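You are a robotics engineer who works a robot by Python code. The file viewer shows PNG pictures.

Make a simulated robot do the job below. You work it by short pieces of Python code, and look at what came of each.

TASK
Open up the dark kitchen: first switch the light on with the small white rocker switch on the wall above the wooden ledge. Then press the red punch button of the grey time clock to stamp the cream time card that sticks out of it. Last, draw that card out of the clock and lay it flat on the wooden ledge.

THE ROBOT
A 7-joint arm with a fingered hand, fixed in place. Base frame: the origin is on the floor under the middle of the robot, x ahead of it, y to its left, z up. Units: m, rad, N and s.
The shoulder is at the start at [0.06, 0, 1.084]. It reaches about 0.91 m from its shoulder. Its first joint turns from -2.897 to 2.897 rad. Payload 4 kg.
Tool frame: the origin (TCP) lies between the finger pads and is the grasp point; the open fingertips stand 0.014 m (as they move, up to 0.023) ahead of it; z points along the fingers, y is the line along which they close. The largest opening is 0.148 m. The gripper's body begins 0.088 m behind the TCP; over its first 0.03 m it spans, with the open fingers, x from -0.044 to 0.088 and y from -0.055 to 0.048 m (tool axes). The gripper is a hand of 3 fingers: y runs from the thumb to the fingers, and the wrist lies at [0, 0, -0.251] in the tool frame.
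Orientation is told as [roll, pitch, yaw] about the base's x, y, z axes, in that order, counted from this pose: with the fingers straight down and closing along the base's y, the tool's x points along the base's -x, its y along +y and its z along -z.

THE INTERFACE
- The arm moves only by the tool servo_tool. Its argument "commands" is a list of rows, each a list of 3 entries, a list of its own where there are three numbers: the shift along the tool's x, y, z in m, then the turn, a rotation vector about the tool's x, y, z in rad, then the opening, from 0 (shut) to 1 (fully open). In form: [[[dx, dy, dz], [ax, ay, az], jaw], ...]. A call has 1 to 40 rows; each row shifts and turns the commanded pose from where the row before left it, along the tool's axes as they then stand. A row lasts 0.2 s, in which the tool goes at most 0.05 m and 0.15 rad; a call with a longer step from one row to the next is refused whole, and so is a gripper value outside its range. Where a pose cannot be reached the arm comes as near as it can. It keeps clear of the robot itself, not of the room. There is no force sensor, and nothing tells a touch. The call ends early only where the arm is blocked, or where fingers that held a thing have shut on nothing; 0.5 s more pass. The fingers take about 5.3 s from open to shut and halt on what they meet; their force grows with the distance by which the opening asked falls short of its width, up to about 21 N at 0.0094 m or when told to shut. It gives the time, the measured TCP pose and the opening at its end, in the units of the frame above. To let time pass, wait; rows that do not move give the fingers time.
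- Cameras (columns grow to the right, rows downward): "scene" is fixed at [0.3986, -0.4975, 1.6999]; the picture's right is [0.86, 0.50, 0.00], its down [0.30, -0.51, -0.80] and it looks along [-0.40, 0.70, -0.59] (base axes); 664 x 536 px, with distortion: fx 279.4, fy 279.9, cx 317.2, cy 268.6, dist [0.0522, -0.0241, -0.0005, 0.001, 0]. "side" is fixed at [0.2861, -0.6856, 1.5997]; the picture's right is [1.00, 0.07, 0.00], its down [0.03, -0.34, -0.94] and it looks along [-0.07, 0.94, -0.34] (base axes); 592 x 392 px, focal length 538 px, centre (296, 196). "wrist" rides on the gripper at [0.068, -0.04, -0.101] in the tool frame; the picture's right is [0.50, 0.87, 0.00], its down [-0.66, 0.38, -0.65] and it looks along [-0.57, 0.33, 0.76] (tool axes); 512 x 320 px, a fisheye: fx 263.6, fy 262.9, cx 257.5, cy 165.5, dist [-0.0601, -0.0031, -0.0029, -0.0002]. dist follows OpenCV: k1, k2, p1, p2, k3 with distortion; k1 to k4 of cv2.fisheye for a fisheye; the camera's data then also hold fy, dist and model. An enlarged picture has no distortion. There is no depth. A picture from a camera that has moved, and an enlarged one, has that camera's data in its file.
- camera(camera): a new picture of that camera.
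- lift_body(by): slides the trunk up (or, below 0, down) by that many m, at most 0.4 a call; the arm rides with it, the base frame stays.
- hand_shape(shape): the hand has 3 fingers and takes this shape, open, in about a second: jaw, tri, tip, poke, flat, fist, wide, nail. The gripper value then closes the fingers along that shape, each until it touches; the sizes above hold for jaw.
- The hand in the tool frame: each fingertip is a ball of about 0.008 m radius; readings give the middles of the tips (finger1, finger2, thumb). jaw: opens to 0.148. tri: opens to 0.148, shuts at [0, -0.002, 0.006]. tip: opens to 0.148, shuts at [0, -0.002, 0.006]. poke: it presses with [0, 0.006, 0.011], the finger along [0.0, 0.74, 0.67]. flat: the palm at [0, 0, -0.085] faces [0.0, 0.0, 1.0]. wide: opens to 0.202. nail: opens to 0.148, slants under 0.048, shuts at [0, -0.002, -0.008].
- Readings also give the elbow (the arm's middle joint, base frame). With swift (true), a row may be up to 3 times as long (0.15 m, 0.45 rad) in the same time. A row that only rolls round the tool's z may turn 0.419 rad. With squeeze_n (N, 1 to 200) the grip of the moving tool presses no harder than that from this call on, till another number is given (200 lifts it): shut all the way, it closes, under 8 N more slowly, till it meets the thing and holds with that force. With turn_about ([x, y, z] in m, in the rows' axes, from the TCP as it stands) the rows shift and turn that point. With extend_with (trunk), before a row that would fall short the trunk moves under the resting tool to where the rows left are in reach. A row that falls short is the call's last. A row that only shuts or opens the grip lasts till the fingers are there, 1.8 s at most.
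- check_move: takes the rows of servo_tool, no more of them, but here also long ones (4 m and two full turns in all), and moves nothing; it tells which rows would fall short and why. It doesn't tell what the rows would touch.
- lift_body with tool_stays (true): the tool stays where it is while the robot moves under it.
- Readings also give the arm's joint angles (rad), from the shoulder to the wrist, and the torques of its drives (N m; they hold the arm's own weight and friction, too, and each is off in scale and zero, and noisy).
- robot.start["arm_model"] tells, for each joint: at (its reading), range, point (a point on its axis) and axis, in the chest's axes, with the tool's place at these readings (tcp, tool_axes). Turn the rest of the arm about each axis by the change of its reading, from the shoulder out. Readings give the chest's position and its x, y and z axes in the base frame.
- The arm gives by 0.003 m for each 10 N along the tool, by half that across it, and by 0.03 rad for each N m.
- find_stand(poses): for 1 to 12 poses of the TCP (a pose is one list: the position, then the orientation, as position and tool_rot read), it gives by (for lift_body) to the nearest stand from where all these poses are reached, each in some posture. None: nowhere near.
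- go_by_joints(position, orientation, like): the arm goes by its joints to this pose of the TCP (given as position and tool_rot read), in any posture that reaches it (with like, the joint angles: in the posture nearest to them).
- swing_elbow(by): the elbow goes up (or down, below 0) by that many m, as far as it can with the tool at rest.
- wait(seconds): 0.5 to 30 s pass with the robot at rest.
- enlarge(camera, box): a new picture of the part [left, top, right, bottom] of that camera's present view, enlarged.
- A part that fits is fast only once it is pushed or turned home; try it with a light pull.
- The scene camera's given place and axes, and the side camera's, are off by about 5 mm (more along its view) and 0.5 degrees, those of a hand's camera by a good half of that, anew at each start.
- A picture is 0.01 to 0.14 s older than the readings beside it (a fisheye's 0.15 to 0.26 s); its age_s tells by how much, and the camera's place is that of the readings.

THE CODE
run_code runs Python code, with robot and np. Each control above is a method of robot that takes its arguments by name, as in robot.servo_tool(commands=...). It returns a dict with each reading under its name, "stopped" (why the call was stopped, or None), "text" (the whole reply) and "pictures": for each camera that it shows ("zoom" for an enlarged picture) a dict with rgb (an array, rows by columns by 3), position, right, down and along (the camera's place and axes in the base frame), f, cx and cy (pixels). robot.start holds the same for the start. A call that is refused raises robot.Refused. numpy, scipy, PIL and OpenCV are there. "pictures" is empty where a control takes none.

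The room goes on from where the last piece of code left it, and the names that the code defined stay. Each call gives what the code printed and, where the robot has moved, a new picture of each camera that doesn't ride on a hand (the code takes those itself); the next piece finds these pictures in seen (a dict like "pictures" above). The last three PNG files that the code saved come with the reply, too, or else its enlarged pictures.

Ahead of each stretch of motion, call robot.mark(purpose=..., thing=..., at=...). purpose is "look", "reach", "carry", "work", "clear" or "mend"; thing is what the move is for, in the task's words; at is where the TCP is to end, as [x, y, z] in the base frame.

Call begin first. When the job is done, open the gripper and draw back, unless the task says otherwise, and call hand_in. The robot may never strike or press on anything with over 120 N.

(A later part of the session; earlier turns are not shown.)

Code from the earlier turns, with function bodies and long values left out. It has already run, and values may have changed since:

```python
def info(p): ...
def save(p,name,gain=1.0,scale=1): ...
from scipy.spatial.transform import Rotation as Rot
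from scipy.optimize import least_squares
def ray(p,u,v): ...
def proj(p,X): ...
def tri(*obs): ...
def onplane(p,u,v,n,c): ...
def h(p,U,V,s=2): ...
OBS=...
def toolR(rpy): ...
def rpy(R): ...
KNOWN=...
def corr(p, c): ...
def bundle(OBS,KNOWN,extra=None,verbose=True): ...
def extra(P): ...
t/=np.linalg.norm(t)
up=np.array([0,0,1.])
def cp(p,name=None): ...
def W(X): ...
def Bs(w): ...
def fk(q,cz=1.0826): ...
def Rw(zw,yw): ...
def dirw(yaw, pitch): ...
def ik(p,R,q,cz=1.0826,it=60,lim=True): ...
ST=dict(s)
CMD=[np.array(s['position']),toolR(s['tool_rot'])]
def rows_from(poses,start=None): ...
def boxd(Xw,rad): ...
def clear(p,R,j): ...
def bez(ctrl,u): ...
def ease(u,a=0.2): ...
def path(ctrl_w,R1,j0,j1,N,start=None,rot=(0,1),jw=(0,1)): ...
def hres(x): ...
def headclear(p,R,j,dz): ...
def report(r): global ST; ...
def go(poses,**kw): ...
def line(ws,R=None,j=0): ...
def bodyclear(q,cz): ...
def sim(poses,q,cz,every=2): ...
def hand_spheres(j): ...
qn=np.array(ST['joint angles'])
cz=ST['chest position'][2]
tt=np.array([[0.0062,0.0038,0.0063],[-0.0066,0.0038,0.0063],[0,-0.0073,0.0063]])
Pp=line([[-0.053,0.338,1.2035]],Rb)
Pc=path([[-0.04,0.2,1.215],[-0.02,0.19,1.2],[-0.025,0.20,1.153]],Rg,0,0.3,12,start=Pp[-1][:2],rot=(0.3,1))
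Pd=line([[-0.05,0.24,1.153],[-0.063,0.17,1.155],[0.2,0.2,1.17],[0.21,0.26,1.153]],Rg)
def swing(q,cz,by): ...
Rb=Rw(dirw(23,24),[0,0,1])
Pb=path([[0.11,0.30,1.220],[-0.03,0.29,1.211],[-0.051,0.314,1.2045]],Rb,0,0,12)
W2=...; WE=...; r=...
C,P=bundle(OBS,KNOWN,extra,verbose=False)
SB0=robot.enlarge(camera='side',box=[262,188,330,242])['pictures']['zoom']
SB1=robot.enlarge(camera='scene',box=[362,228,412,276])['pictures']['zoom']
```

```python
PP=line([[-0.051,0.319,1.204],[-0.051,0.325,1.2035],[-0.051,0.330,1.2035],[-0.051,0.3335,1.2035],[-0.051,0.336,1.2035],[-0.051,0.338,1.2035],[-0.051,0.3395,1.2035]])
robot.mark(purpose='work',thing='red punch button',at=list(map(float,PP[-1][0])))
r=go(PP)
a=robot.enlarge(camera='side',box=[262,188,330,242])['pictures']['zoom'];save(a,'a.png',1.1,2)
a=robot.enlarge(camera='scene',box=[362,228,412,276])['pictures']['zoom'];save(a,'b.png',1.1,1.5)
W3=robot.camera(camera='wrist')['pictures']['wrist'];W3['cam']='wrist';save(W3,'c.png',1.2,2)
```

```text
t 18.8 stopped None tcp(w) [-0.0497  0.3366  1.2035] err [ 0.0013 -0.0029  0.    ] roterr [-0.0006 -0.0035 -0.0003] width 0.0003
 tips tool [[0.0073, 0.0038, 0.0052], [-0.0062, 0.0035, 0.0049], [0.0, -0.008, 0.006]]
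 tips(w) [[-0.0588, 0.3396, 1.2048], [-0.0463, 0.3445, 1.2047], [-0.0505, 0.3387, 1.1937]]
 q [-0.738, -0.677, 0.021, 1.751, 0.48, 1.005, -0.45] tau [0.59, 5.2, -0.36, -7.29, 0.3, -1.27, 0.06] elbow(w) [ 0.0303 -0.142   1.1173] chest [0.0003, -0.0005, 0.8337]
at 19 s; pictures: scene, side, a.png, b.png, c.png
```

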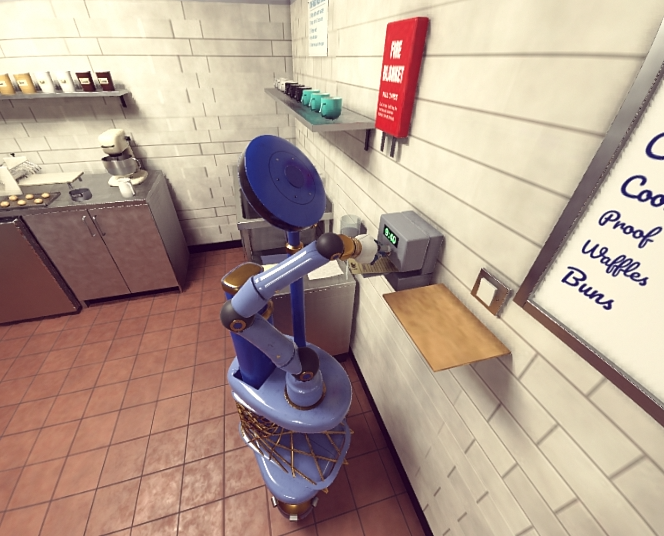

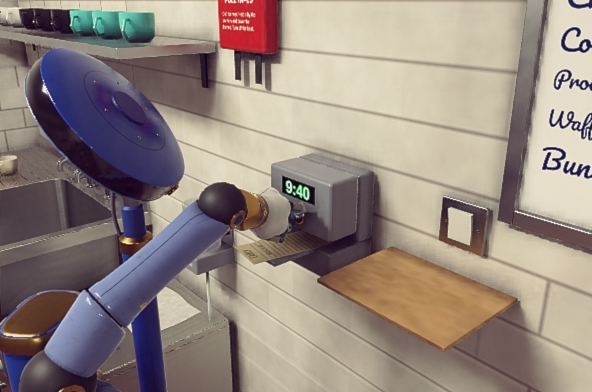

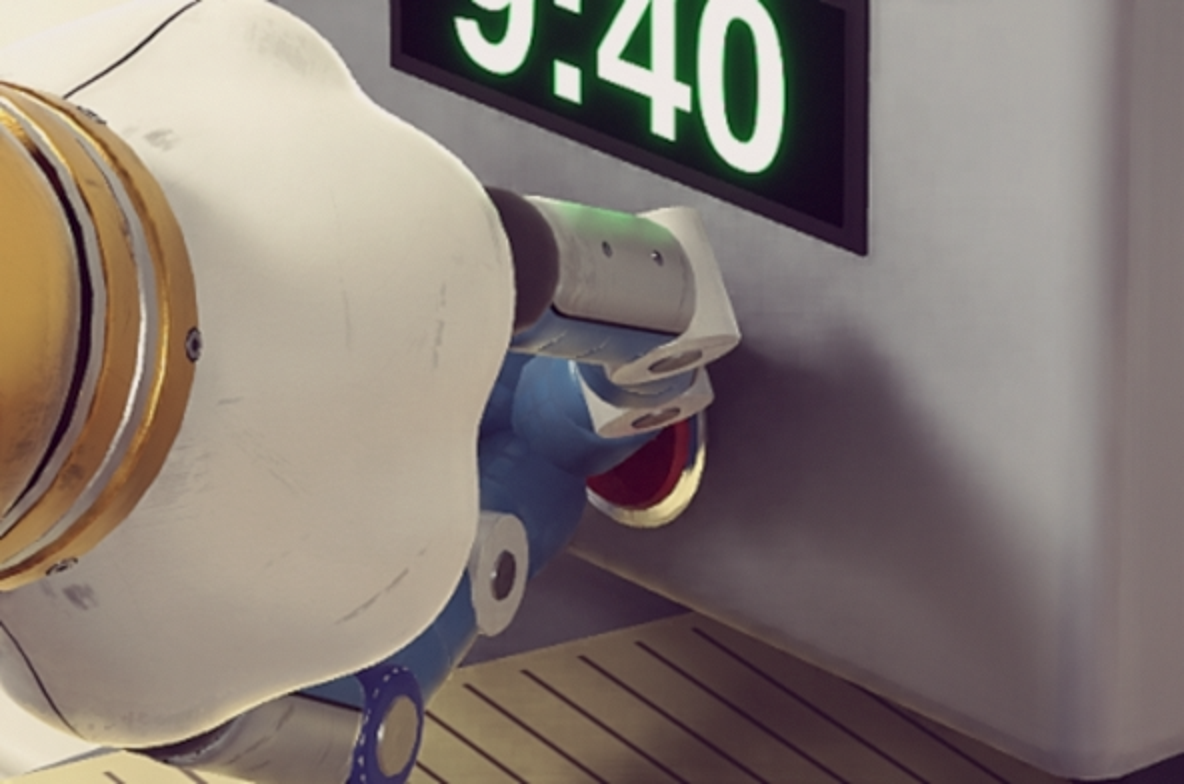

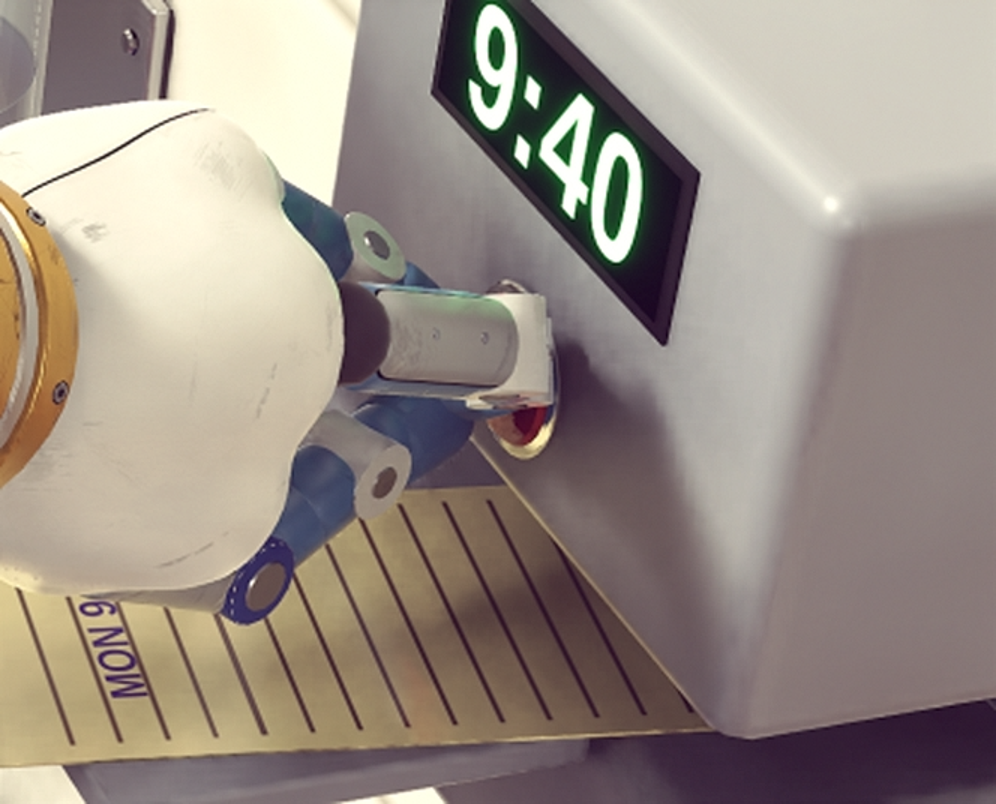

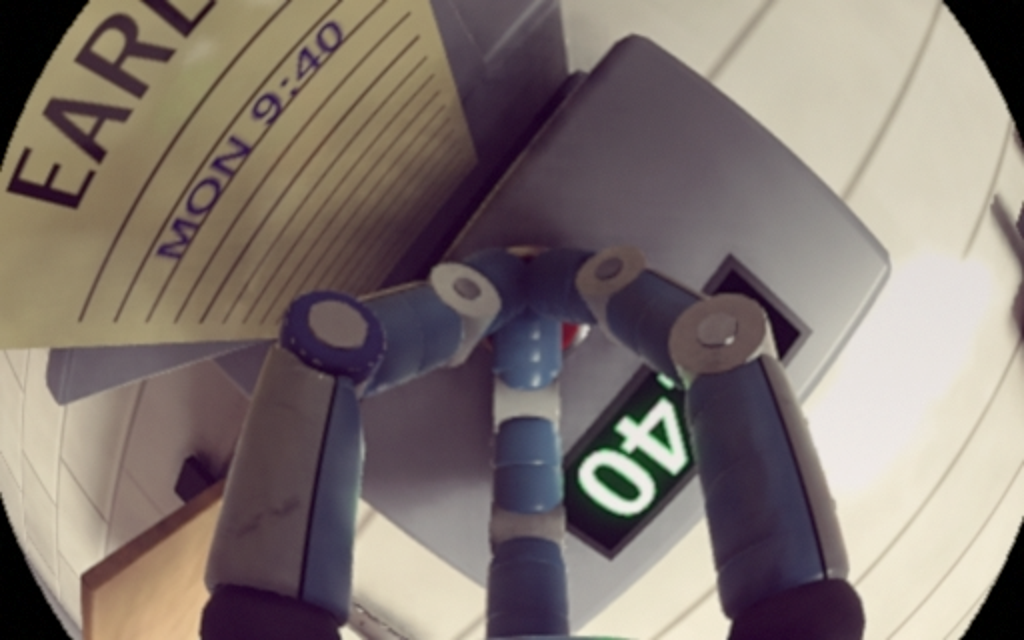

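```python
def hand_spheres(j):
    r=0.008+0.074*j;S=[]
    for ux,uy in [(0.866,0.5),(-0.866,0.5),(0,-1)]:
        zt=0.006+0.009*np.sin(np.pi*j)
        for rr,z,rad in [(r,zt,0.0088),(r+0.013*(1-j),zt-0.02,0.011),(0.040+0.028*j,-0.041,0.013),(0.037+0.015*j,-0.064,0.012)]:
            S.append([ux*rr,uy*rr,z,rad])
    S+=[[0,0,-0.115,0.052],[0,0,-0.17,0.036],[0,0,-0.21,0.042],[0,0,-0.251,0.046],[0.075,-0.044,-0.111,0.022]]
    return np.array(S)
qn=np.array(ST['joint angles']);cz=ST['chest position'][2]
Rg=Rw(dirw(28,0),[0,0,1])
Pc=path([[-0.048,0.25,1.213],[-0.025,0.175,1.222],[-0.015,0.18,1.16],[-0.021,0.200,1.1545]],Rg,0,0.24,15,rot=(0.3,0.95),jw=(0.5,0.95))
q=sim(Pc,qn,cz,1)
Pd=line([[-0.038,0.238,1.154],[-0.05,0.17,1.16],[0.2,0.2,1.17],[0.24,0.26,1.153]],Rg);q=sim(Pd,q,cz,1)
print(robot.check_move(commands=rows_from(Pc+Pd))['text'])
```

```text
0 [-0.051  0.335  1.204] True [-0.74 -0.68  0.02  1.75  0.48  1.01 -0.44] elb [ 0.03 -0.14  1.12] clock 0.002 [0.014 0.107 0.048] 0.056
1 [-0.05   0.32   1.206] True [-0.73 -0.72  0.02  1.75  0.48  1.04 -0.43] elb [ 0.03 -0.15  1.11] clock 0.017 [0.013 0.107 0.046] 0.051
2 [-0.048  0.297  1.208] True [-0.73 -0.77  0.01  1.76  0.47  1.09 -0.42] elb [ 0.03 -0.16  1.1 ] card 0.023 [0.014 0.107 0.043] 0.043
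3 [-0.044  0.271  1.209] True [-0.73 -0.82 -0.    1.76  0.46  1.14 -0.41] elb [ 0.03 -0.18  1.09] card 0.025 [0.014 0.107 0.043] 0.039
4 [-0.04   0.248  1.209] True [-0.73 -0.87 -0.02  1.76  0.45  1.19 -0.4 ] elb [ 0.03 -0.19  1.08] card 0.033 [0.015 0.107 0.044] 0.039
5 [-0.036  0.229  1.206] True [-0.75 -0.94 -0.04  1.81  0.47  1.17 -0.41] elb [ 0.03 -0.21  1.06] card 0.032 [0.018 0.107 0.055] 0.043
6 [-0.032  0.213  1.202] True [-0.77 -1.02 -0.07  1.88  0.48  1.14 -0.43] elb [ 0.04 -0.22  1.04] card 0.033 [0.021 0.107 0.071] 0.047
7 [-0.028  0.202  1.195] True [-0.79 -1.09 -0.09  1.95  0.5   1.1  -0.46] elb [ 0.05 -0.24  1.02] card 0.03 [0.024 0.107 0.09 ] 0.056
8 [-0.024  0.194  1.187] True [-0.8  -1.15 -0.11  2.02  0.51  1.05 -0.49] elb [ 0.05 -0.25  1.  ] card 0.026 [0.027 0.107 0.11 ] 0.068
9 [-0.022  0.19   1.179] True [-0.82 -1.21 -0.13  2.09  0.53  0.99 -0.52] elb [ 0.06 -0.26  0.99] card 0.023 [0.031 0.107 0.129] 0.081
10 [-0.02   0.189  1.17 ] True [-0.85 -1.26 -0.14  2.17  0.55  0.92 -0.55] elb [ 0.07 -0.27  0.97] card 0.02 [0.034 0.107 0.147] 0.095
11 [-0.019  0.192  1.162] True [-0.87 -1.31 -0.15  2.25  0.58  0.84 -0.59] elb [ 0.07 -0.27  0.96] card 0.016 [0.038 0.107 0.164] 0.106
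12 [-0.02   0.196  1.157] True [-0.9  -1.34 -0.16  2.3   0.61  0.77 -0.63] elb [ 0.08 -0.27  0.95] card 0.01 [0.042 0.107 0.175] 0.113
13 [-0.021  0.199  1.155] True [-0.91 -1.33 -0.16  2.32  0.61  0.75 -0.64] elb [ 0.09 -0.27  0.95] card 0.008 [0.043 0.107 0.176] 0.114
14 [-0.021  0.2    1.154] True [-0.91 -1.33 -0.15  2.32  0.61  0.75 -0.64] elb [ 0.09 -0.27  0.95] card 0.008 [0.043 0.107 0.176] 0.114
0 [-0.038  0.238  1.154] True [-0.96 -1.23 -0.11  2.35  0.67  0.6  -0.69] elb [ 0.1  -0.26  0.98] card -0.005 [0.049 0.107 0.158] 0.117
1 [-0.05  0.17  1.16] True [-0.84 -1.39 -0.07  2.29  0.64  0.82 -0.55] elb [ 0.06 -0.28  0.93] card 0.039 [0.031 0.107 0.164] 0.098
2 [0.2  0.2  1.17] True [-1.18 -1.25 -0.71  1.92  0.32  1.06 -0.86] elb [ 0.18 -0.24  0.96] ledge 0.062 [0.082 0.107 0.344] 0.263
3 [0.24  0.26  1.153] True [-1.34 -1.2  -0.84  1.88  0.27  0.98 -0.95] elb [ 0.23 -0.2   0.98] ledge 0.001 [0.096 0.107 0.377] 0.321
every row is in reach
fingertips at the last pose, as now bent (base frame): [[0.349, 0.022, 1.157], [0.361, 0.018, 1.156], [0.356, 0.02, 1.145]]
at 19 s; pictures: scene, side
```

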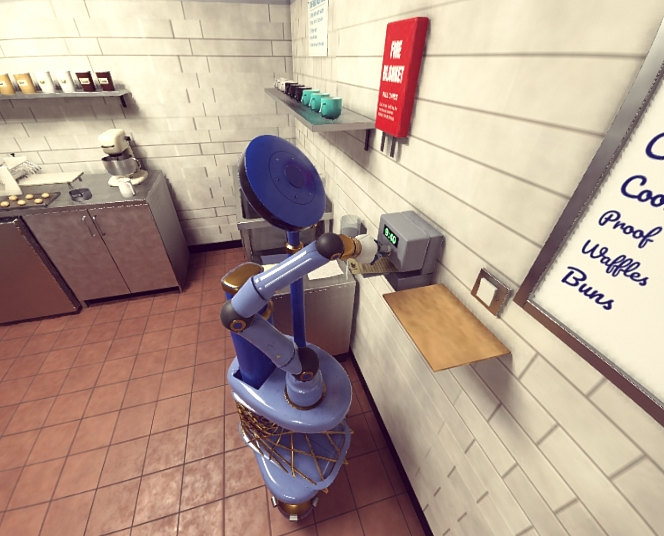

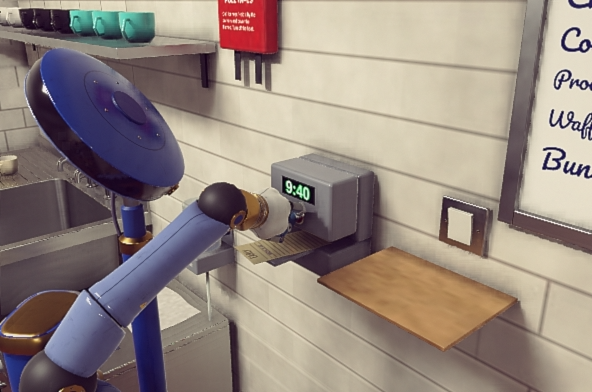

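```python
robot.mark(purpose='reach',thing='cream time card',at=list(map(float,Bs([-0.038,0.238,1.154]))))
r=go(Pc)
print(bodyclear(np.array(ST['joint angles']),ST['chest position'][2]))
W4=robot.camera(camera='wrist')['pictures']['wrist'];W4['cam']='wrist';save(W4,'a.png',1.2,2)
WF=robot.enlarge(camera='wrist',box=[190,20,400,230])['pictures']['zoom'];WF['cam']='wrist';save(WF,'b.png',1.3,2)
SG=robot.enlarge(camera='side',box=[215,210,335,295])['pictures']['zoom'];SG['cam']='side';save(SG,'c.png',1.1,2)
for k in ['CFR','CFL','TFR']: print(k,proj(cp(WF),P[k])*2)
ST4=ST
```

```text
t 22.1 stopped None tcp(w) [-0.0202  0.201   1.153 ] err [ 0.0008  0.001  -0.0015] roterr [ 0.0029 -0.003   0.0014] width 0.0363
 tips tool [[0.0222, 0.0131, 0.006], [-0.022, 0.0128, 0.0055], [0.0, -0.026, 0.0063]]
 tips(w) [[-0.0426, 0.1958, 1.166], [-0.0034, 0.2161, 1.1659], [-0.0231, 0.2066, 1.127]]
 q [-0.918, -1.333, -0.157, 2.32, 0.606, 0.742, -0.641] tau [0.44, 9.87, 1.37, -7.93, 0.46, -0.63, 0.11] elbow(w) [ 0.089  -0.2716  0.9494] chest [0.0007, -0.0001, 0.8337]
[0.044 0.107 0.177]
CFR [[271.8403 661.6067]]
CFL [[483.4739 168.3919]]
TFR [[180.4653 722.6691]]
at 22 s; pictures: scene, side, a.png, b.png, c.png
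```

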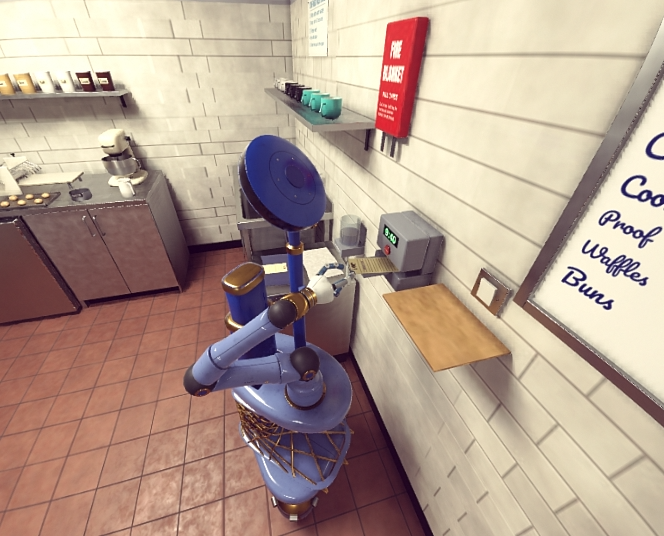

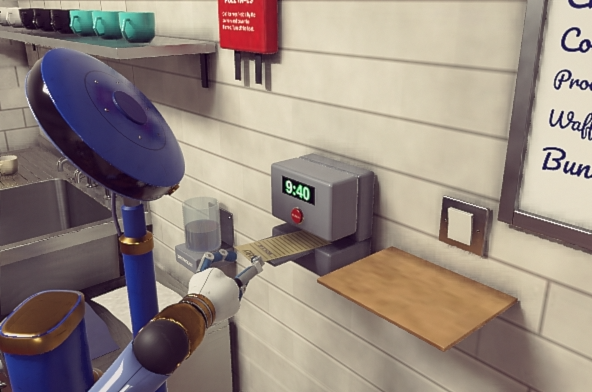

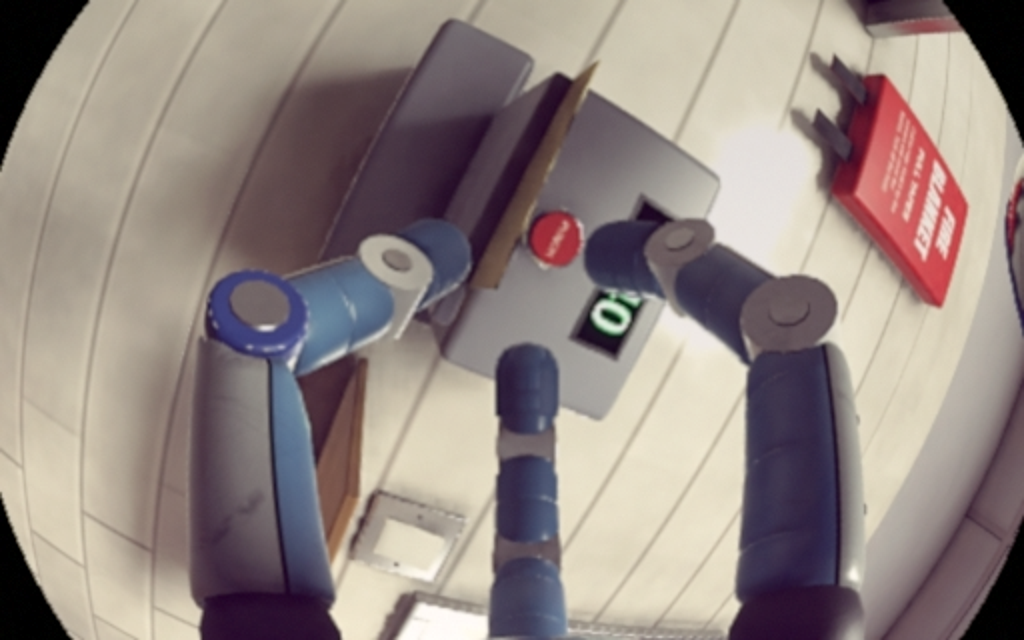

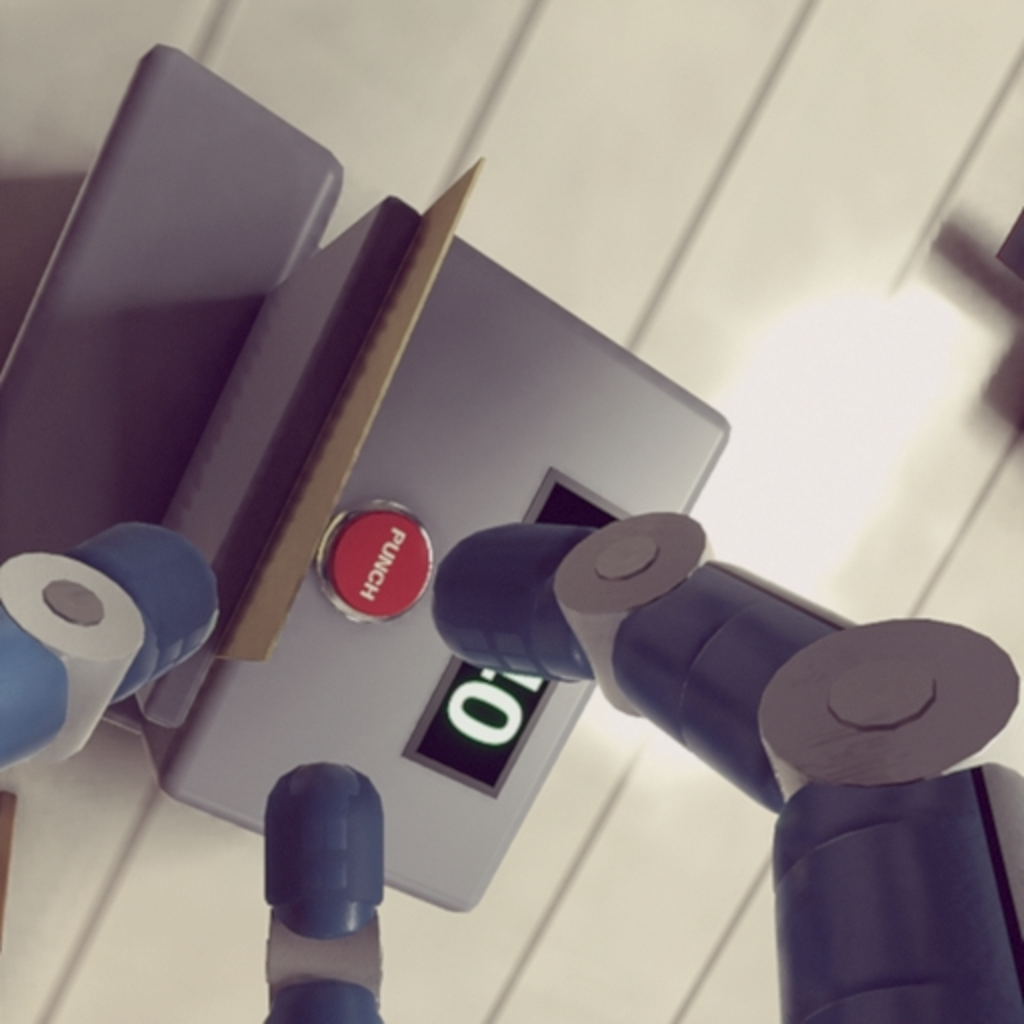

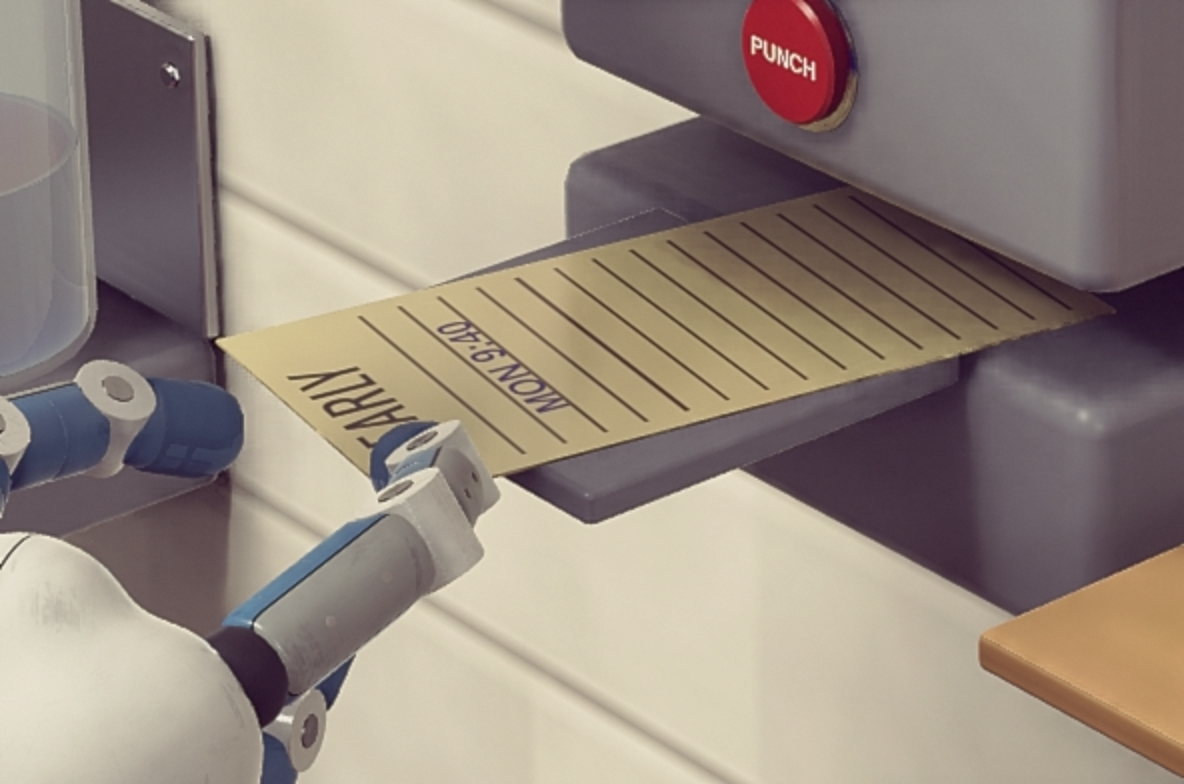

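```python
tp=np.array(ST4['position'])+np.array(ST4['fingertips'])@toolR(ST4['tool_rot']).T
print(proj(cp(WF),tp)*2)
KNOWN2=KNOWN+[(tp[0],[h(WF,497,590)]*3),(tp[1],[h(WF,324,819)]*3),(tp[2],[h(WF,153,587)]*3)]
OBS['CFR'].append(h(WF,268,660));OBS['CFL'].append(h(WF,484,158));OBS['BTN'].append(h(WF,381,565));OBS['DBL'].append(h(WF,552,466));OBS['DBR'].append(h(WF,401,755));OBS['DTR'].append(h(WF,497,799))
C,P=bundle(OBS,KNOWN2,extra,verbose=False);print(C)
for k in P: print(k,W(P[k]))
print(proj(cp(WF),tp)*2)
zc=W(P['CFR'])[2]
# tray front face: bottom-left and bottom-right corners by their t
print(W(onplane(cp(WF),390/2,197/2,t,-0.099)),W(onplane(cp(WF),421/2,214/2,t,-0.099)),W(onplane(cp(WF),180/2,724/2,t,0.0)),W(onplane(cp(WF),217/2,657/2,t,-0.0155)))
print(W(onplane(cp(SG),587/2,497/2,up,zc-0.001)),W(onplane(cp(SG),660/2,209/2,up,zc-0.001)),W(onplane(cp(SG),1114/2,311/2,up,zc)))
```

```text
[[490.0601 604.2099]
 [315.9601 814.1048]
 [145.2228 600.7452]]
{'scene': array([ 0.0026,  0.0032, -0.0002, -0.0003,  0.0015, -0.0009]), 'side': array([-0.0022, -0.0016, -0.0036, -0.0016,  0.0006,  0.0011]), 'wrist': array([-0.0032, -0.0013, -0.0015,  0.003 , -0.0039, -0.0011])}
LFL [0.0925 0.2754 1.1494]
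LFR [0.3496 0.275  1.1493]
LBL [0.092  0.4737 1.1493]
LBR [0.3502 0.4735 1.1496]
BTN [-0.0483  0.3495  1.2021]
DTL [-0.0964  0.3547  1.2735]
DTR [-0.0002  0.3543  1.2736]
DBR [-0.0002  0.3544  1.2373]
DBL [-0.0965  0.3546  1.2374]
CFR [-0.0203  0.2249  1.1504]
CFL [-0.1055  0.2409  1.15  ]
C1R [-0.0199  0.2556  1.1512]
C1L [-0.0935  0.2686  1.1511]
TFR [0.0003 0.2557 1.1488]
STL [0.2207 0.4609 1.2719]
STR [0.2635 0.4609 1.2719]
SBR [0.264  0.4539 1.2174]
SBL [0.2209 0.4539 1.2173]
SSL [0.2112 0.4639 1.2442]
SSR [0.273  0.4637 1.2443]
[[497.0643 599.8981]
 [321.7579 811.1737]
 [151.7054 596.4426]]
[-0.099   0.2574  1.1421] [-0.099   0.256   1.1479] [-0.      0.2549  1.1484] [-0.0155  0.2435  1.1466]
[0.0004 0.2552 1.1494] [-0.0969  0.3543  1.1494] [0.009  0.3919 1.1504]
at 22 s; pictures: none, as the robot has not moved
```

```python
Pg=path([[-0.0375,0.2375,1.1542]],Rg,0.24,0.18,6)
Pg+= [(Pg[-1][0],Rg,0.0)]
r=go(Pg,squeeze_n=12)
print(r['text'])
WG=robot.enlarge(camera='wrist',box=[150,20,380,250])['pictures']['zoom'];WG['cam']='wrist';save(WG,'b.png',1.3,2)
SG2=robot.enlarge(camera='side',box=[215,210,335,295])['pictures']['zoom'];SG2['cam']='side';save(SG2,'c.png',1.1,2)
ST5=ST
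```

```text
t 25.2 stopped None tcp(w) [-0.0363  0.2379  1.1538] err [ 0.0012  0.0004 -0.0004] roterr [ 0.0029 -0.003   0.0014] width 0.0021
 tips tool [[0.0056, 0.0045, 0.0053], [-0.0062, 0.0034, 0.0048], [-0.0003, -0.0079, 0.0049]]
 tips(w) [[-0.0438, 0.2399, 1.1583], [-0.0331, 0.2451, 1.1572], [-0.0384, 0.2424, 1.1459]]
 q [-0.967, -1.236, -0.115, 2.349, 0.653, 0.599, -0.684] tau [-0.02, 8.62, 0.92, -8.36, 0.44, -0.63, 0.07] elbow(w) [ 0.0993 -0.2582  0.9776] chest [0.0007, -0.0001, 0.8337]
time_s: 25.2
position: [0.1419, 0.1944, 1.1538]
tool_rot: [1.572, -0.004, -0.292]
width: 0.0021
shape: jaw
fingertips: [[0.0056, 0.0045, 0.0053], [-0.0062, 0.0034, 0.0048], [-0.0003, -0.0079, 0.0049]]
joint angles: [-0.967, -1.236, -0.115, 2.349, 0.653, 0.599, -0.684]
joint torques: [-0.02, 8.62, 0.92, -8.36, 0.44, -0.63, 0.07]
elbow: [-0.1115, -0.2532, 0.9776]
joints allow a turn about the tool's z of: [0.873, -4.014]
trunk travel left (down, up): [-0.269, 0.321]
chest position: [0.0007, -0.0001, 0.8337]
chest axes: [[1.0, 0.0, 0.0001], [0.0, 1.0, 0.0], [-0.0001, 0.0, 1.0]]
at 25 s; pictures: scene, side, b.png, c.png
```

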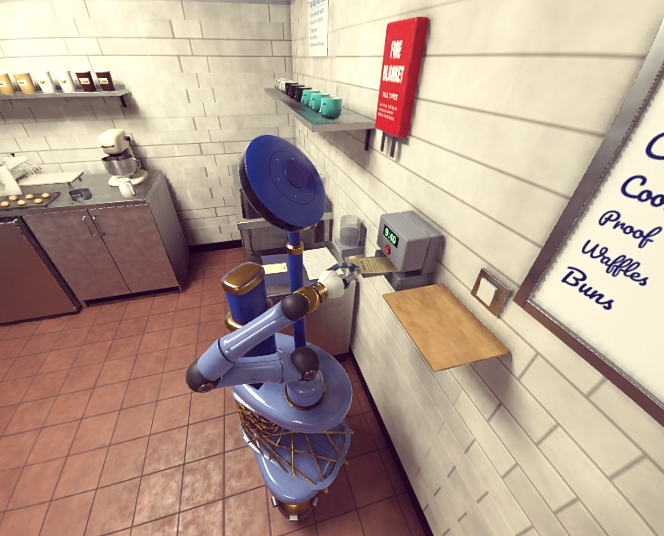

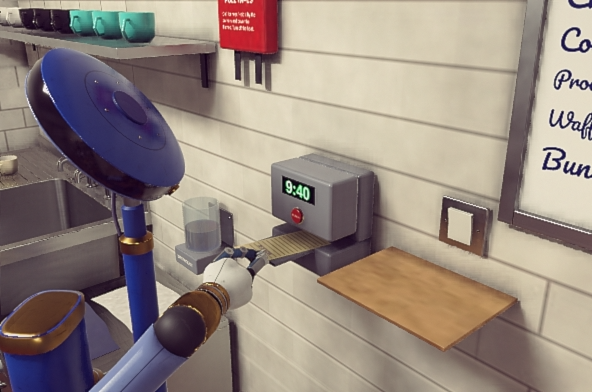

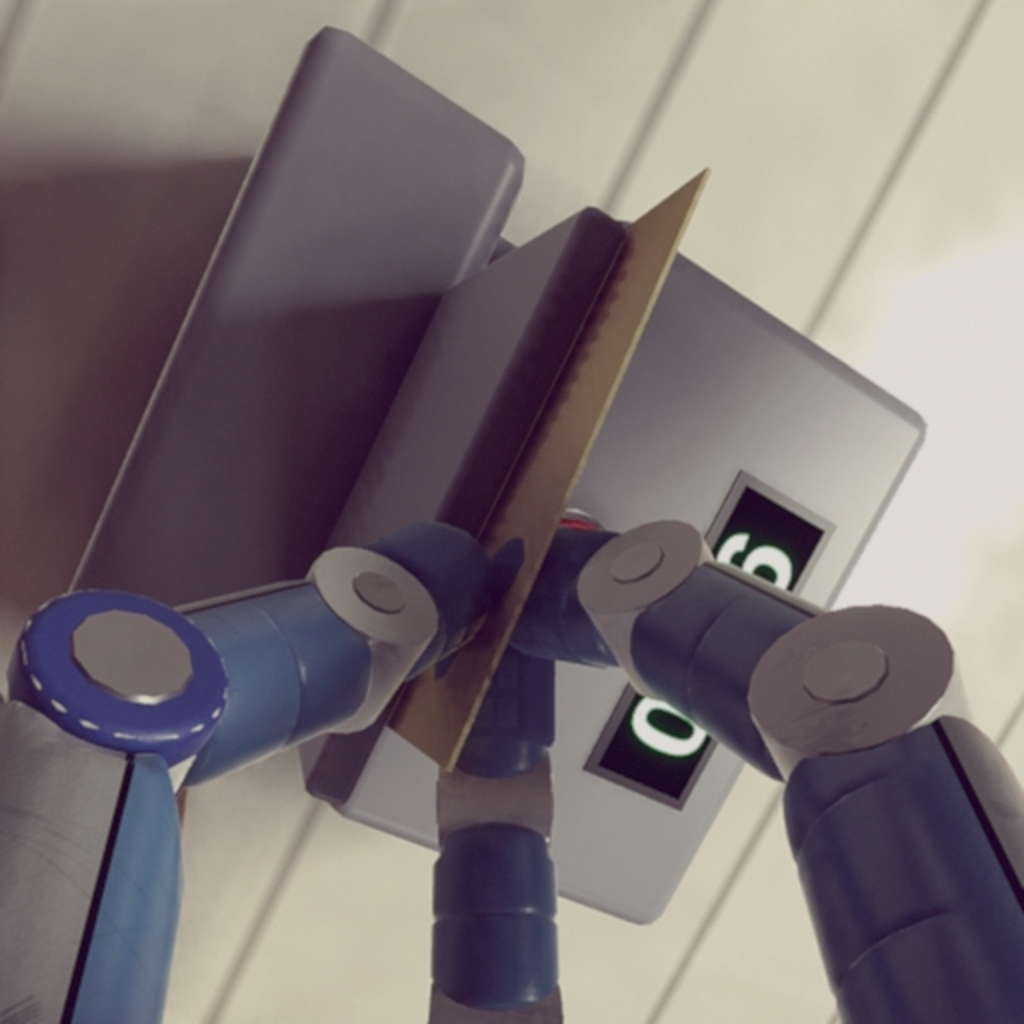

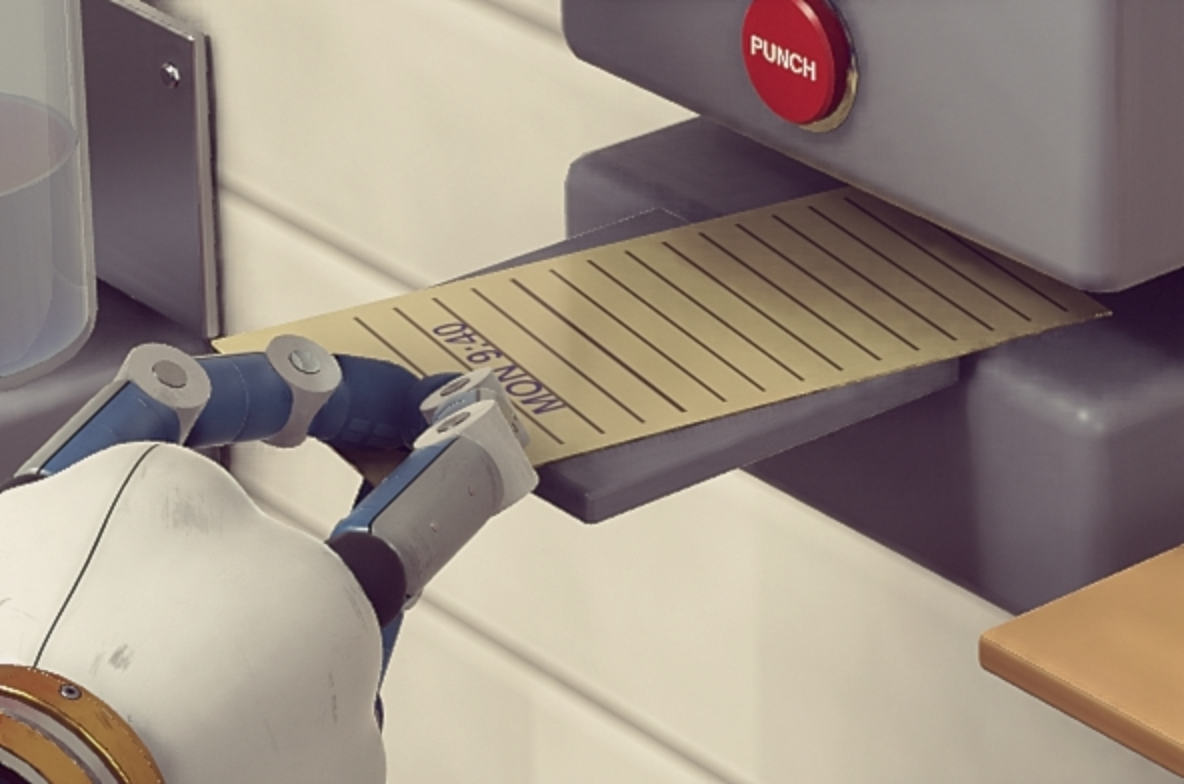

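```python
g0=W(CMD[0]);ax=np.array([0.178,0.984,0])
Pd=path([g0-0.025*ax+[0,0,0.005],g0-0.06*ax+[0,0,0.011]],Rg,0,0,8)
robot.mark(purpose='work',thing='cream time card',at=list(map(float,Pd[-1][0])))
r=go(Pd)
WH=robot.enlarge(camera='wrist',box=[150,20,380,250])['pictures']['zoom'];WH['cam']='wrist';save(WH,'b.png',1.3,2)
SG3=robot.enlarge(camera='side',box=[195,205,335,305])['pictures']['zoom'];SG3['cam']='side';save(SG3,'c.png',1.1,2)
SG4=robot.enlarge(camera='scene',box=[320,230,410,300])['pictures']['zoom'];SG4['cam']='scene';save(SG4,'a.png',1.0,2)
ST6=ST
```

```text
t 27.2 stopped None tcp(w) [-0.0481  0.1784  1.1644] err [ 0.     -0.     -0.0008] roterr [ 0.0029 -0.003   0.0014] width 0.002
 tips tool [[0.0051, 0.0031, 0.005], [-0.0062, 0.0034, 0.0048], [-0.0003, -0.0079, 0.0049]]
 tips(w) [[-0.055, 0.1804, 1.1675], [-0.0449, 0.1856, 1.1678], [-0.0502, 0.1829, 1.1565]]
 q [-0.864, -1.363, -0.07, 2.281, 0.625, 0.789, -0.55] tau [-0.27, 10.97, 0.6, -7.05, 0.54, -0.71, 0.05] elbow(w) [ 0.0697 -0.2761  0.9373] chest [0.0007, -0.0001, 0.8337]
at 27 s; pictures: scene, side, b.png, c.png, a.png
```

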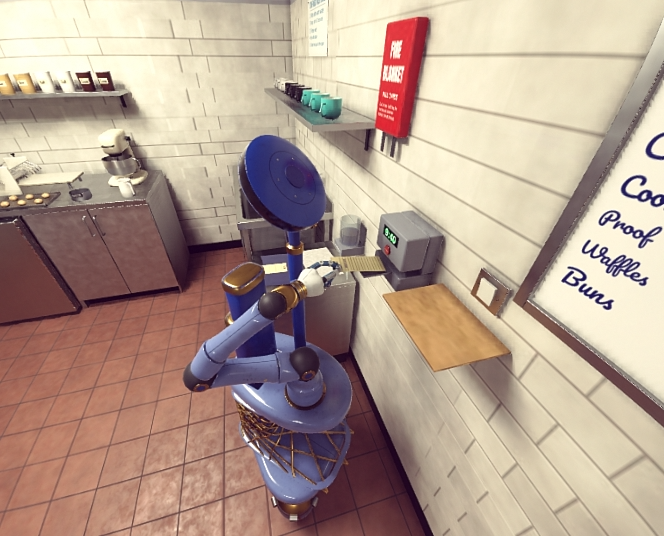

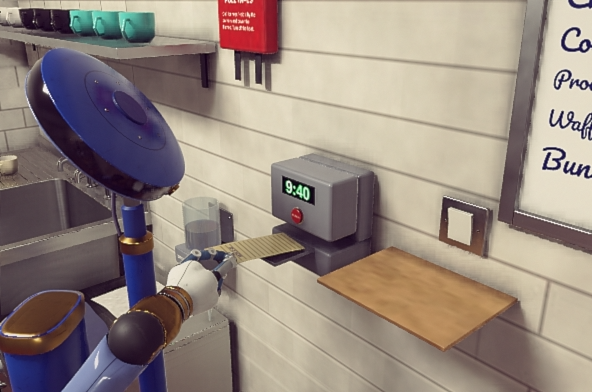

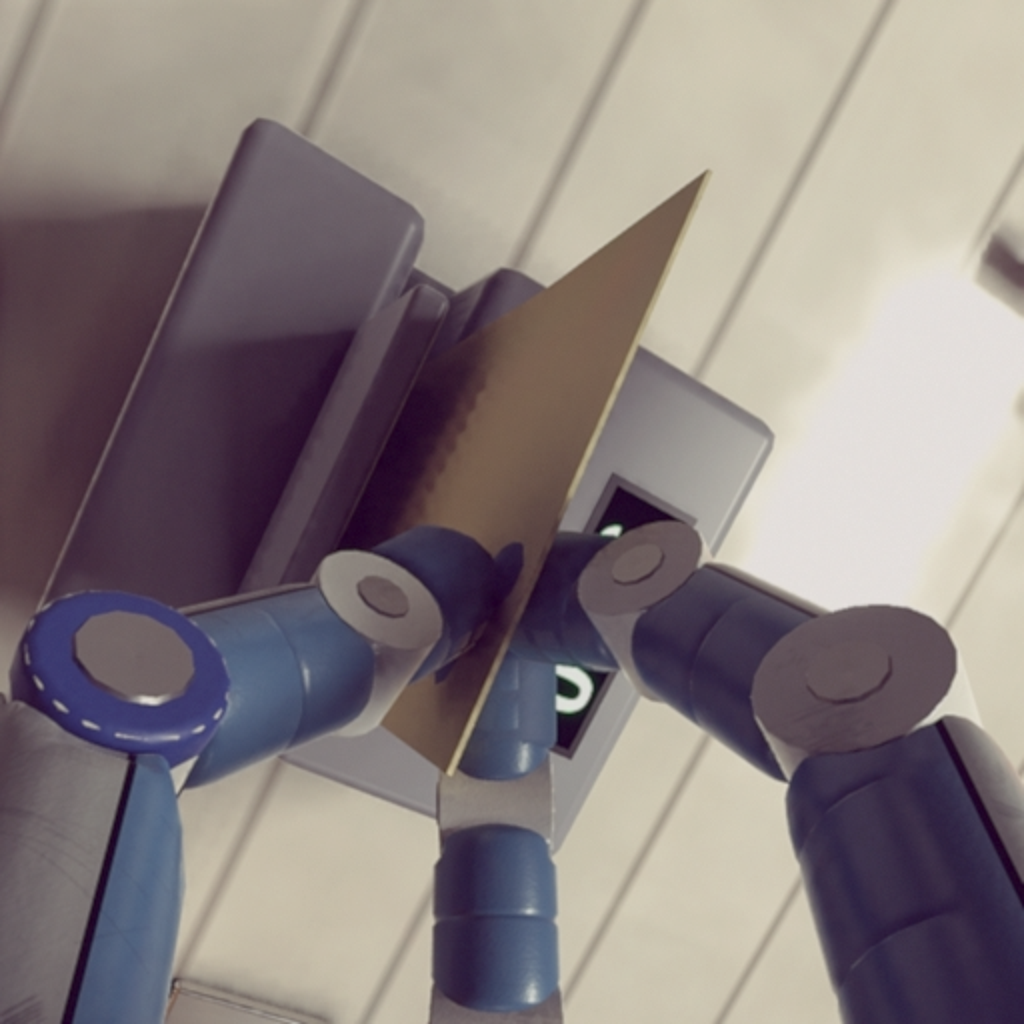

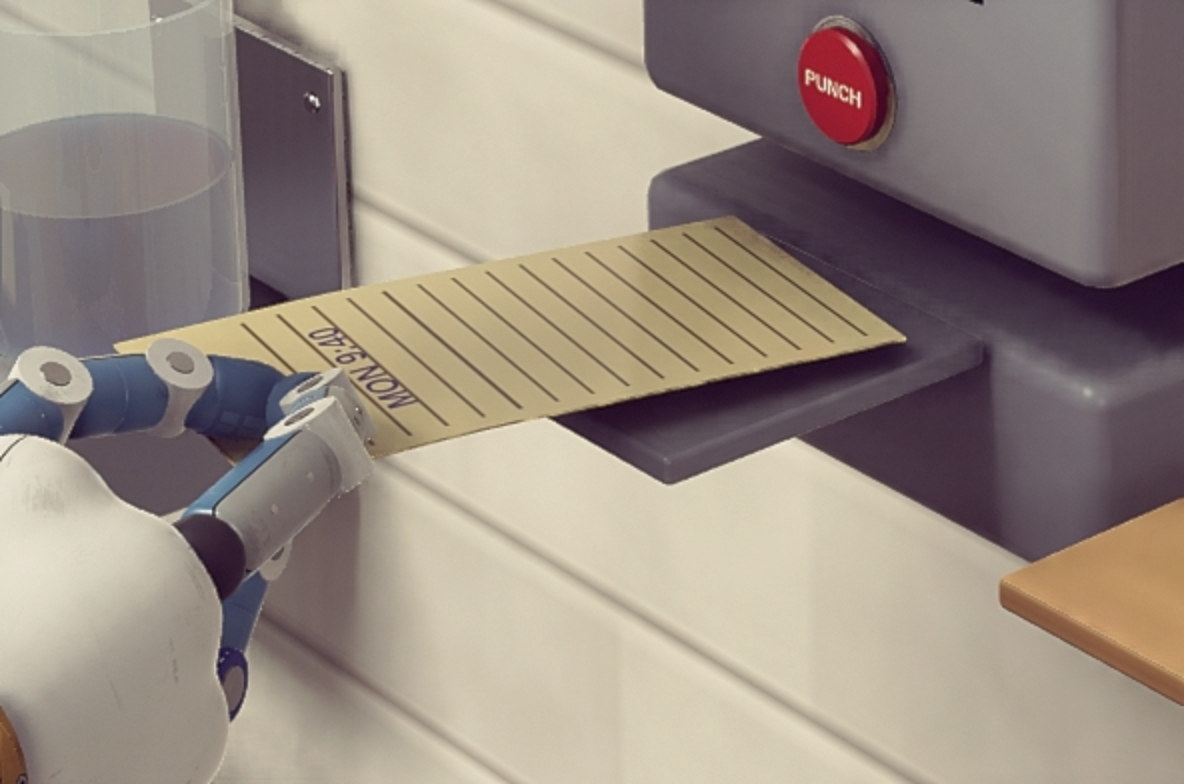

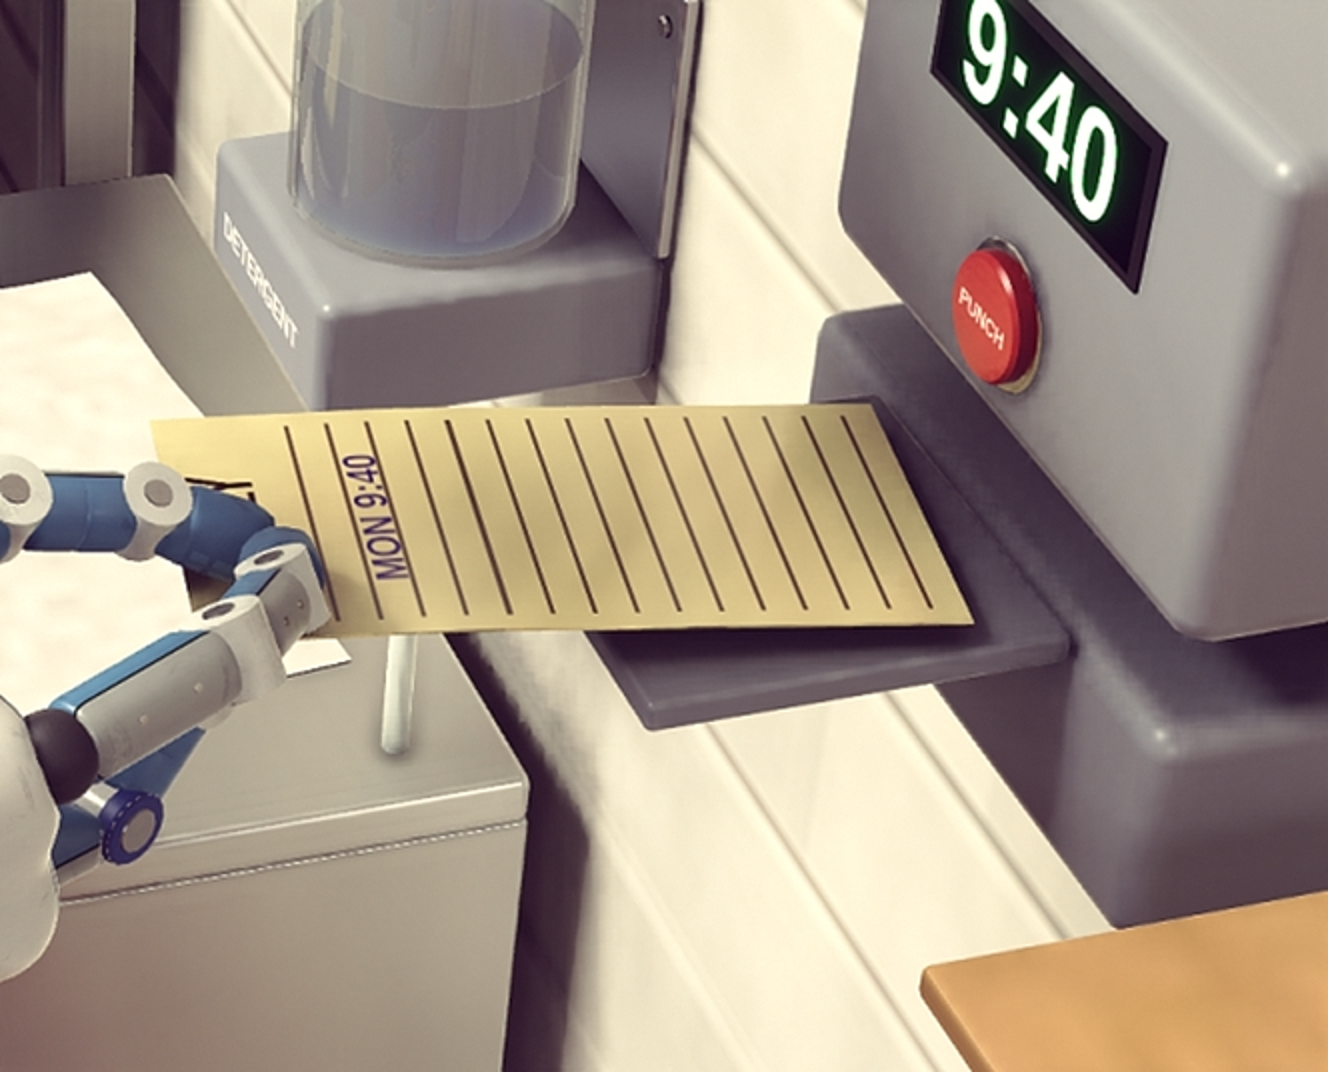

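```python
# card model: origin front-right corner, u to the left, v to the back
CW,CL=0.0855,0.1697
LOC={'FR':[0,0,0],'FL':[-CW,0,0],'BR':[0,CL,0],'BL':[-CW,CL,0]}
def fitcard(obs,edges=(),x0=(-0.03,0.165,1.16,0,0,-0.18)):
    def pts(x): 
        R=Rot.from_euler('xyz',x[3:]).as_matrix();return {k:Bs(x[:3]+R@np.array(v)) for k,v in LOC.items()}
    def res(x):
        Q=pts(x);r=[]
        for k,(p,u,v) in obs:
            o,d=ray(cp(p),u,v);e=Q[k]-o;r+=list(e-d*(e@d))
        for a,b,(p,u,v) in edges:
            o,d=ray(cp(p),u,v);m=np.cross(Q[b]-Q[a],d);r.append((Q[a]-o)@m/np.linalg.norm(m))
        return np.array(r)*1000
    so=least_squares(res,np.array(x0));Q=pts(so.x)
    print('angles',np.degrees(so.x[3:]),'maxres mm',np.abs(so.fun).max().round(2))
    for k in Q: print(' ',k,W(Q[k]))
    return Q
Q=fitcard([('BR',h(SG3,906,340)),('BL',h(SG3,731,216)),('FL',h(SG3,113,346)),('BR',h(SG4,973,624)),('BL',h(SG4,871,404)),('FL',h(SG4,149,421)),('FL',h(WH,710,171)),('FR',h(WH,451,775))],
 [('FL','BL',h(WH,545,289)),('FL','BL',h(WH,430,361)),('FR','BR',h(WH,383,723))])
```

```text
angles [ -1.6584  -0.0101 -10.3401] maxres mm 0.8
  FR [-0.0312  0.1636  1.1613]
  FL [-0.1153  0.1789  1.1613]
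  BR [-0.0007  0.3305  1.1564]
  BL [-0.0848  0.3458  1.1564]
at 27 s; pictures: none, as the robot has not moved
```

```python
p6=np.array(ST6['position']);R6=toolR(ST6['tool_rot']);CARDT={k:R6.T@(v-p6) for k,v in Q.items()}
Rp=Rw(dirw(38.3,0),[0,0,1])
Pe=path([[0.04,0.168,1.18],[0.19,0.165,1.18],[0.2435,0.20,1.18],[0.2435,0.257,1.172],[0.2435,0.258,1.1548]],Rp,0,0,18,rot=(0,0.7))
for p,R,j in Pe:
    cw={k:W(p+R@v) for k,v in CARDT.items()}
    u=np.linspace(0,1,15)[:,None];E=np.vstack([cw['BL']+(cw['BR']-cw['BL'])*u,cw['BL']+(cw['FL']-cw['BL'])*u])
    d=boxd(E,0);print(W(p).round(3),*clear(p,R,j),'card-clock',round(d['clock'],3),round(d['cbase'],3),'far z',cw['BR'][2].round(4))
print(cw)
ck=robot.check_move(commands=rows_from(Pe));print(ck['text'])
if ck['text'].startswith('every row'):
    robot.mark(purpose='carry',thing='cream time card',at=list(map(float,Pe[-1][0])))
    r=go(Pe)
    WI=robot.enlarge(camera='wrist',box=[150,20,380,250])['pictures']['zoom'];WI['cam']='wrist';save(WI,'b.png',1.3,2)
    SG5=robot.enlarge(camera='side',box=[310,225,525,360])['pictures']['zoom'];SG5['cam']='side';save(SG5,'c.png',1.1,2)
    SG6=robot.enlarge(camera='scene',box=[375,272,520,380])['pictures']['zoom'];SG6['cam']='scene';save(SG6,'a.png',1.0,2)
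    ST7=ST
```

```text
[-0.044  0.178  1.166] card 0.033 card-clock 0.021 0.012 far z 1.1573
[-0.03   0.177  1.168] card 0.035 card-clock 0.02 0.014 far z 1.1593
[-0.006  0.175  1.171] card 0.038 card-clock 0.019 0.018 far z 1.162
[0.028 0.173 1.174] card 0.043 card-clock 0.019 0.022 far z 1.1649
[0.065 0.173 1.176] card 0.064 card-clock 0.018 0.024 far z 1.1671
[0.101 0.175 1.177] ledge 0.088 card-clock 0.017 0.024 far z 1.1685
[0.133 0.18  1.178] ledge 0.084 card-clock 0.037 0.041 far z 1.1693
[0.162 0.186 1.178] ledge 0.078 card-clock 0.061 0.063 far z 1.1694
[0.186 0.194 1.177] ledge 0.07 card-clock 0.082 0.083 far z 1.1689
[0.205 0.204 1.176] ledge 0.061 card-clock 0.098 0.099 far z 1.1679
[0.22  0.215 1.175] ledge 0.05 card-clock 0.11 0.111 far z 1.1662
[0.231 0.226 1.173] ledge 0.038 card-clock 0.119 0.119 far z 1.164
[0.238 0.237 1.17 ] ledge 0.027 card-clock 0.126 0.126 far z 1.161
[0.242 0.247 1.166] ledge 0.016 card-clock 0.13 0.129 far z 1.1573
[0.243 0.254 1.162] ledge 0.009 card-clock 0.132 0.13 far z 1.153
[0.243 0.257 1.158] ledge 0.005 card-clock 0.133 0.131 far z 1.1494
[0.243 0.258 1.156] ledge 0.004 card-clock 0.133 0.131 far z 1.147
[0.243 0.258 1.155] ledge 0.003 card-clock 0.133 0.131 far z 1.1462
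{'FR': array([0.2628, 0.2464, 1.1517]), 'FL': array([0.1773, 0.2466, 1.1519]), 'BR': array([0.2632, 0.416 , 1.1462]), 'BL': array([0.1777, 0.4162, 1.1464])}
every row is in reach
fingertips at the last pose, as now bent (base frame): [[0.351, 0.016, 1.158], [0.362, 0.015, 1.158], [0.356, 0.016, 1.146]]
t 31.0 stopped None tcp(w) [0.2452 0.2576 1.1537] err [ 0.0017 -0.0004 -0.0011] roterr [ 0.0016 -0.     -0.0004] width 0.002
 tips tool [[0.0051, 0.0031, 0.005], [-0.0062, 0.0034, 0.0048], [-0.0003, -0.0079, 0.0049]]
 tips(w) [[0.2381, 0.2584, 1.1568], [0.247, 0.2652, 1.1571], [0.2424, 0.2617, 1.1458]]
 q [-1.515, -1.236, -0.888, 1.745, 0.244, 1.147, -0.953] tau [0.37, 13.15, 9.05, -3.55, 0.88, -0.51, 0.07] elbow(w) [ 0.2682 -0.1726  0.9675] chest [0.0008, -0.0002, 0.8337]
at 31 s; pictures: scene, side, b.png, c.png, a.png
```

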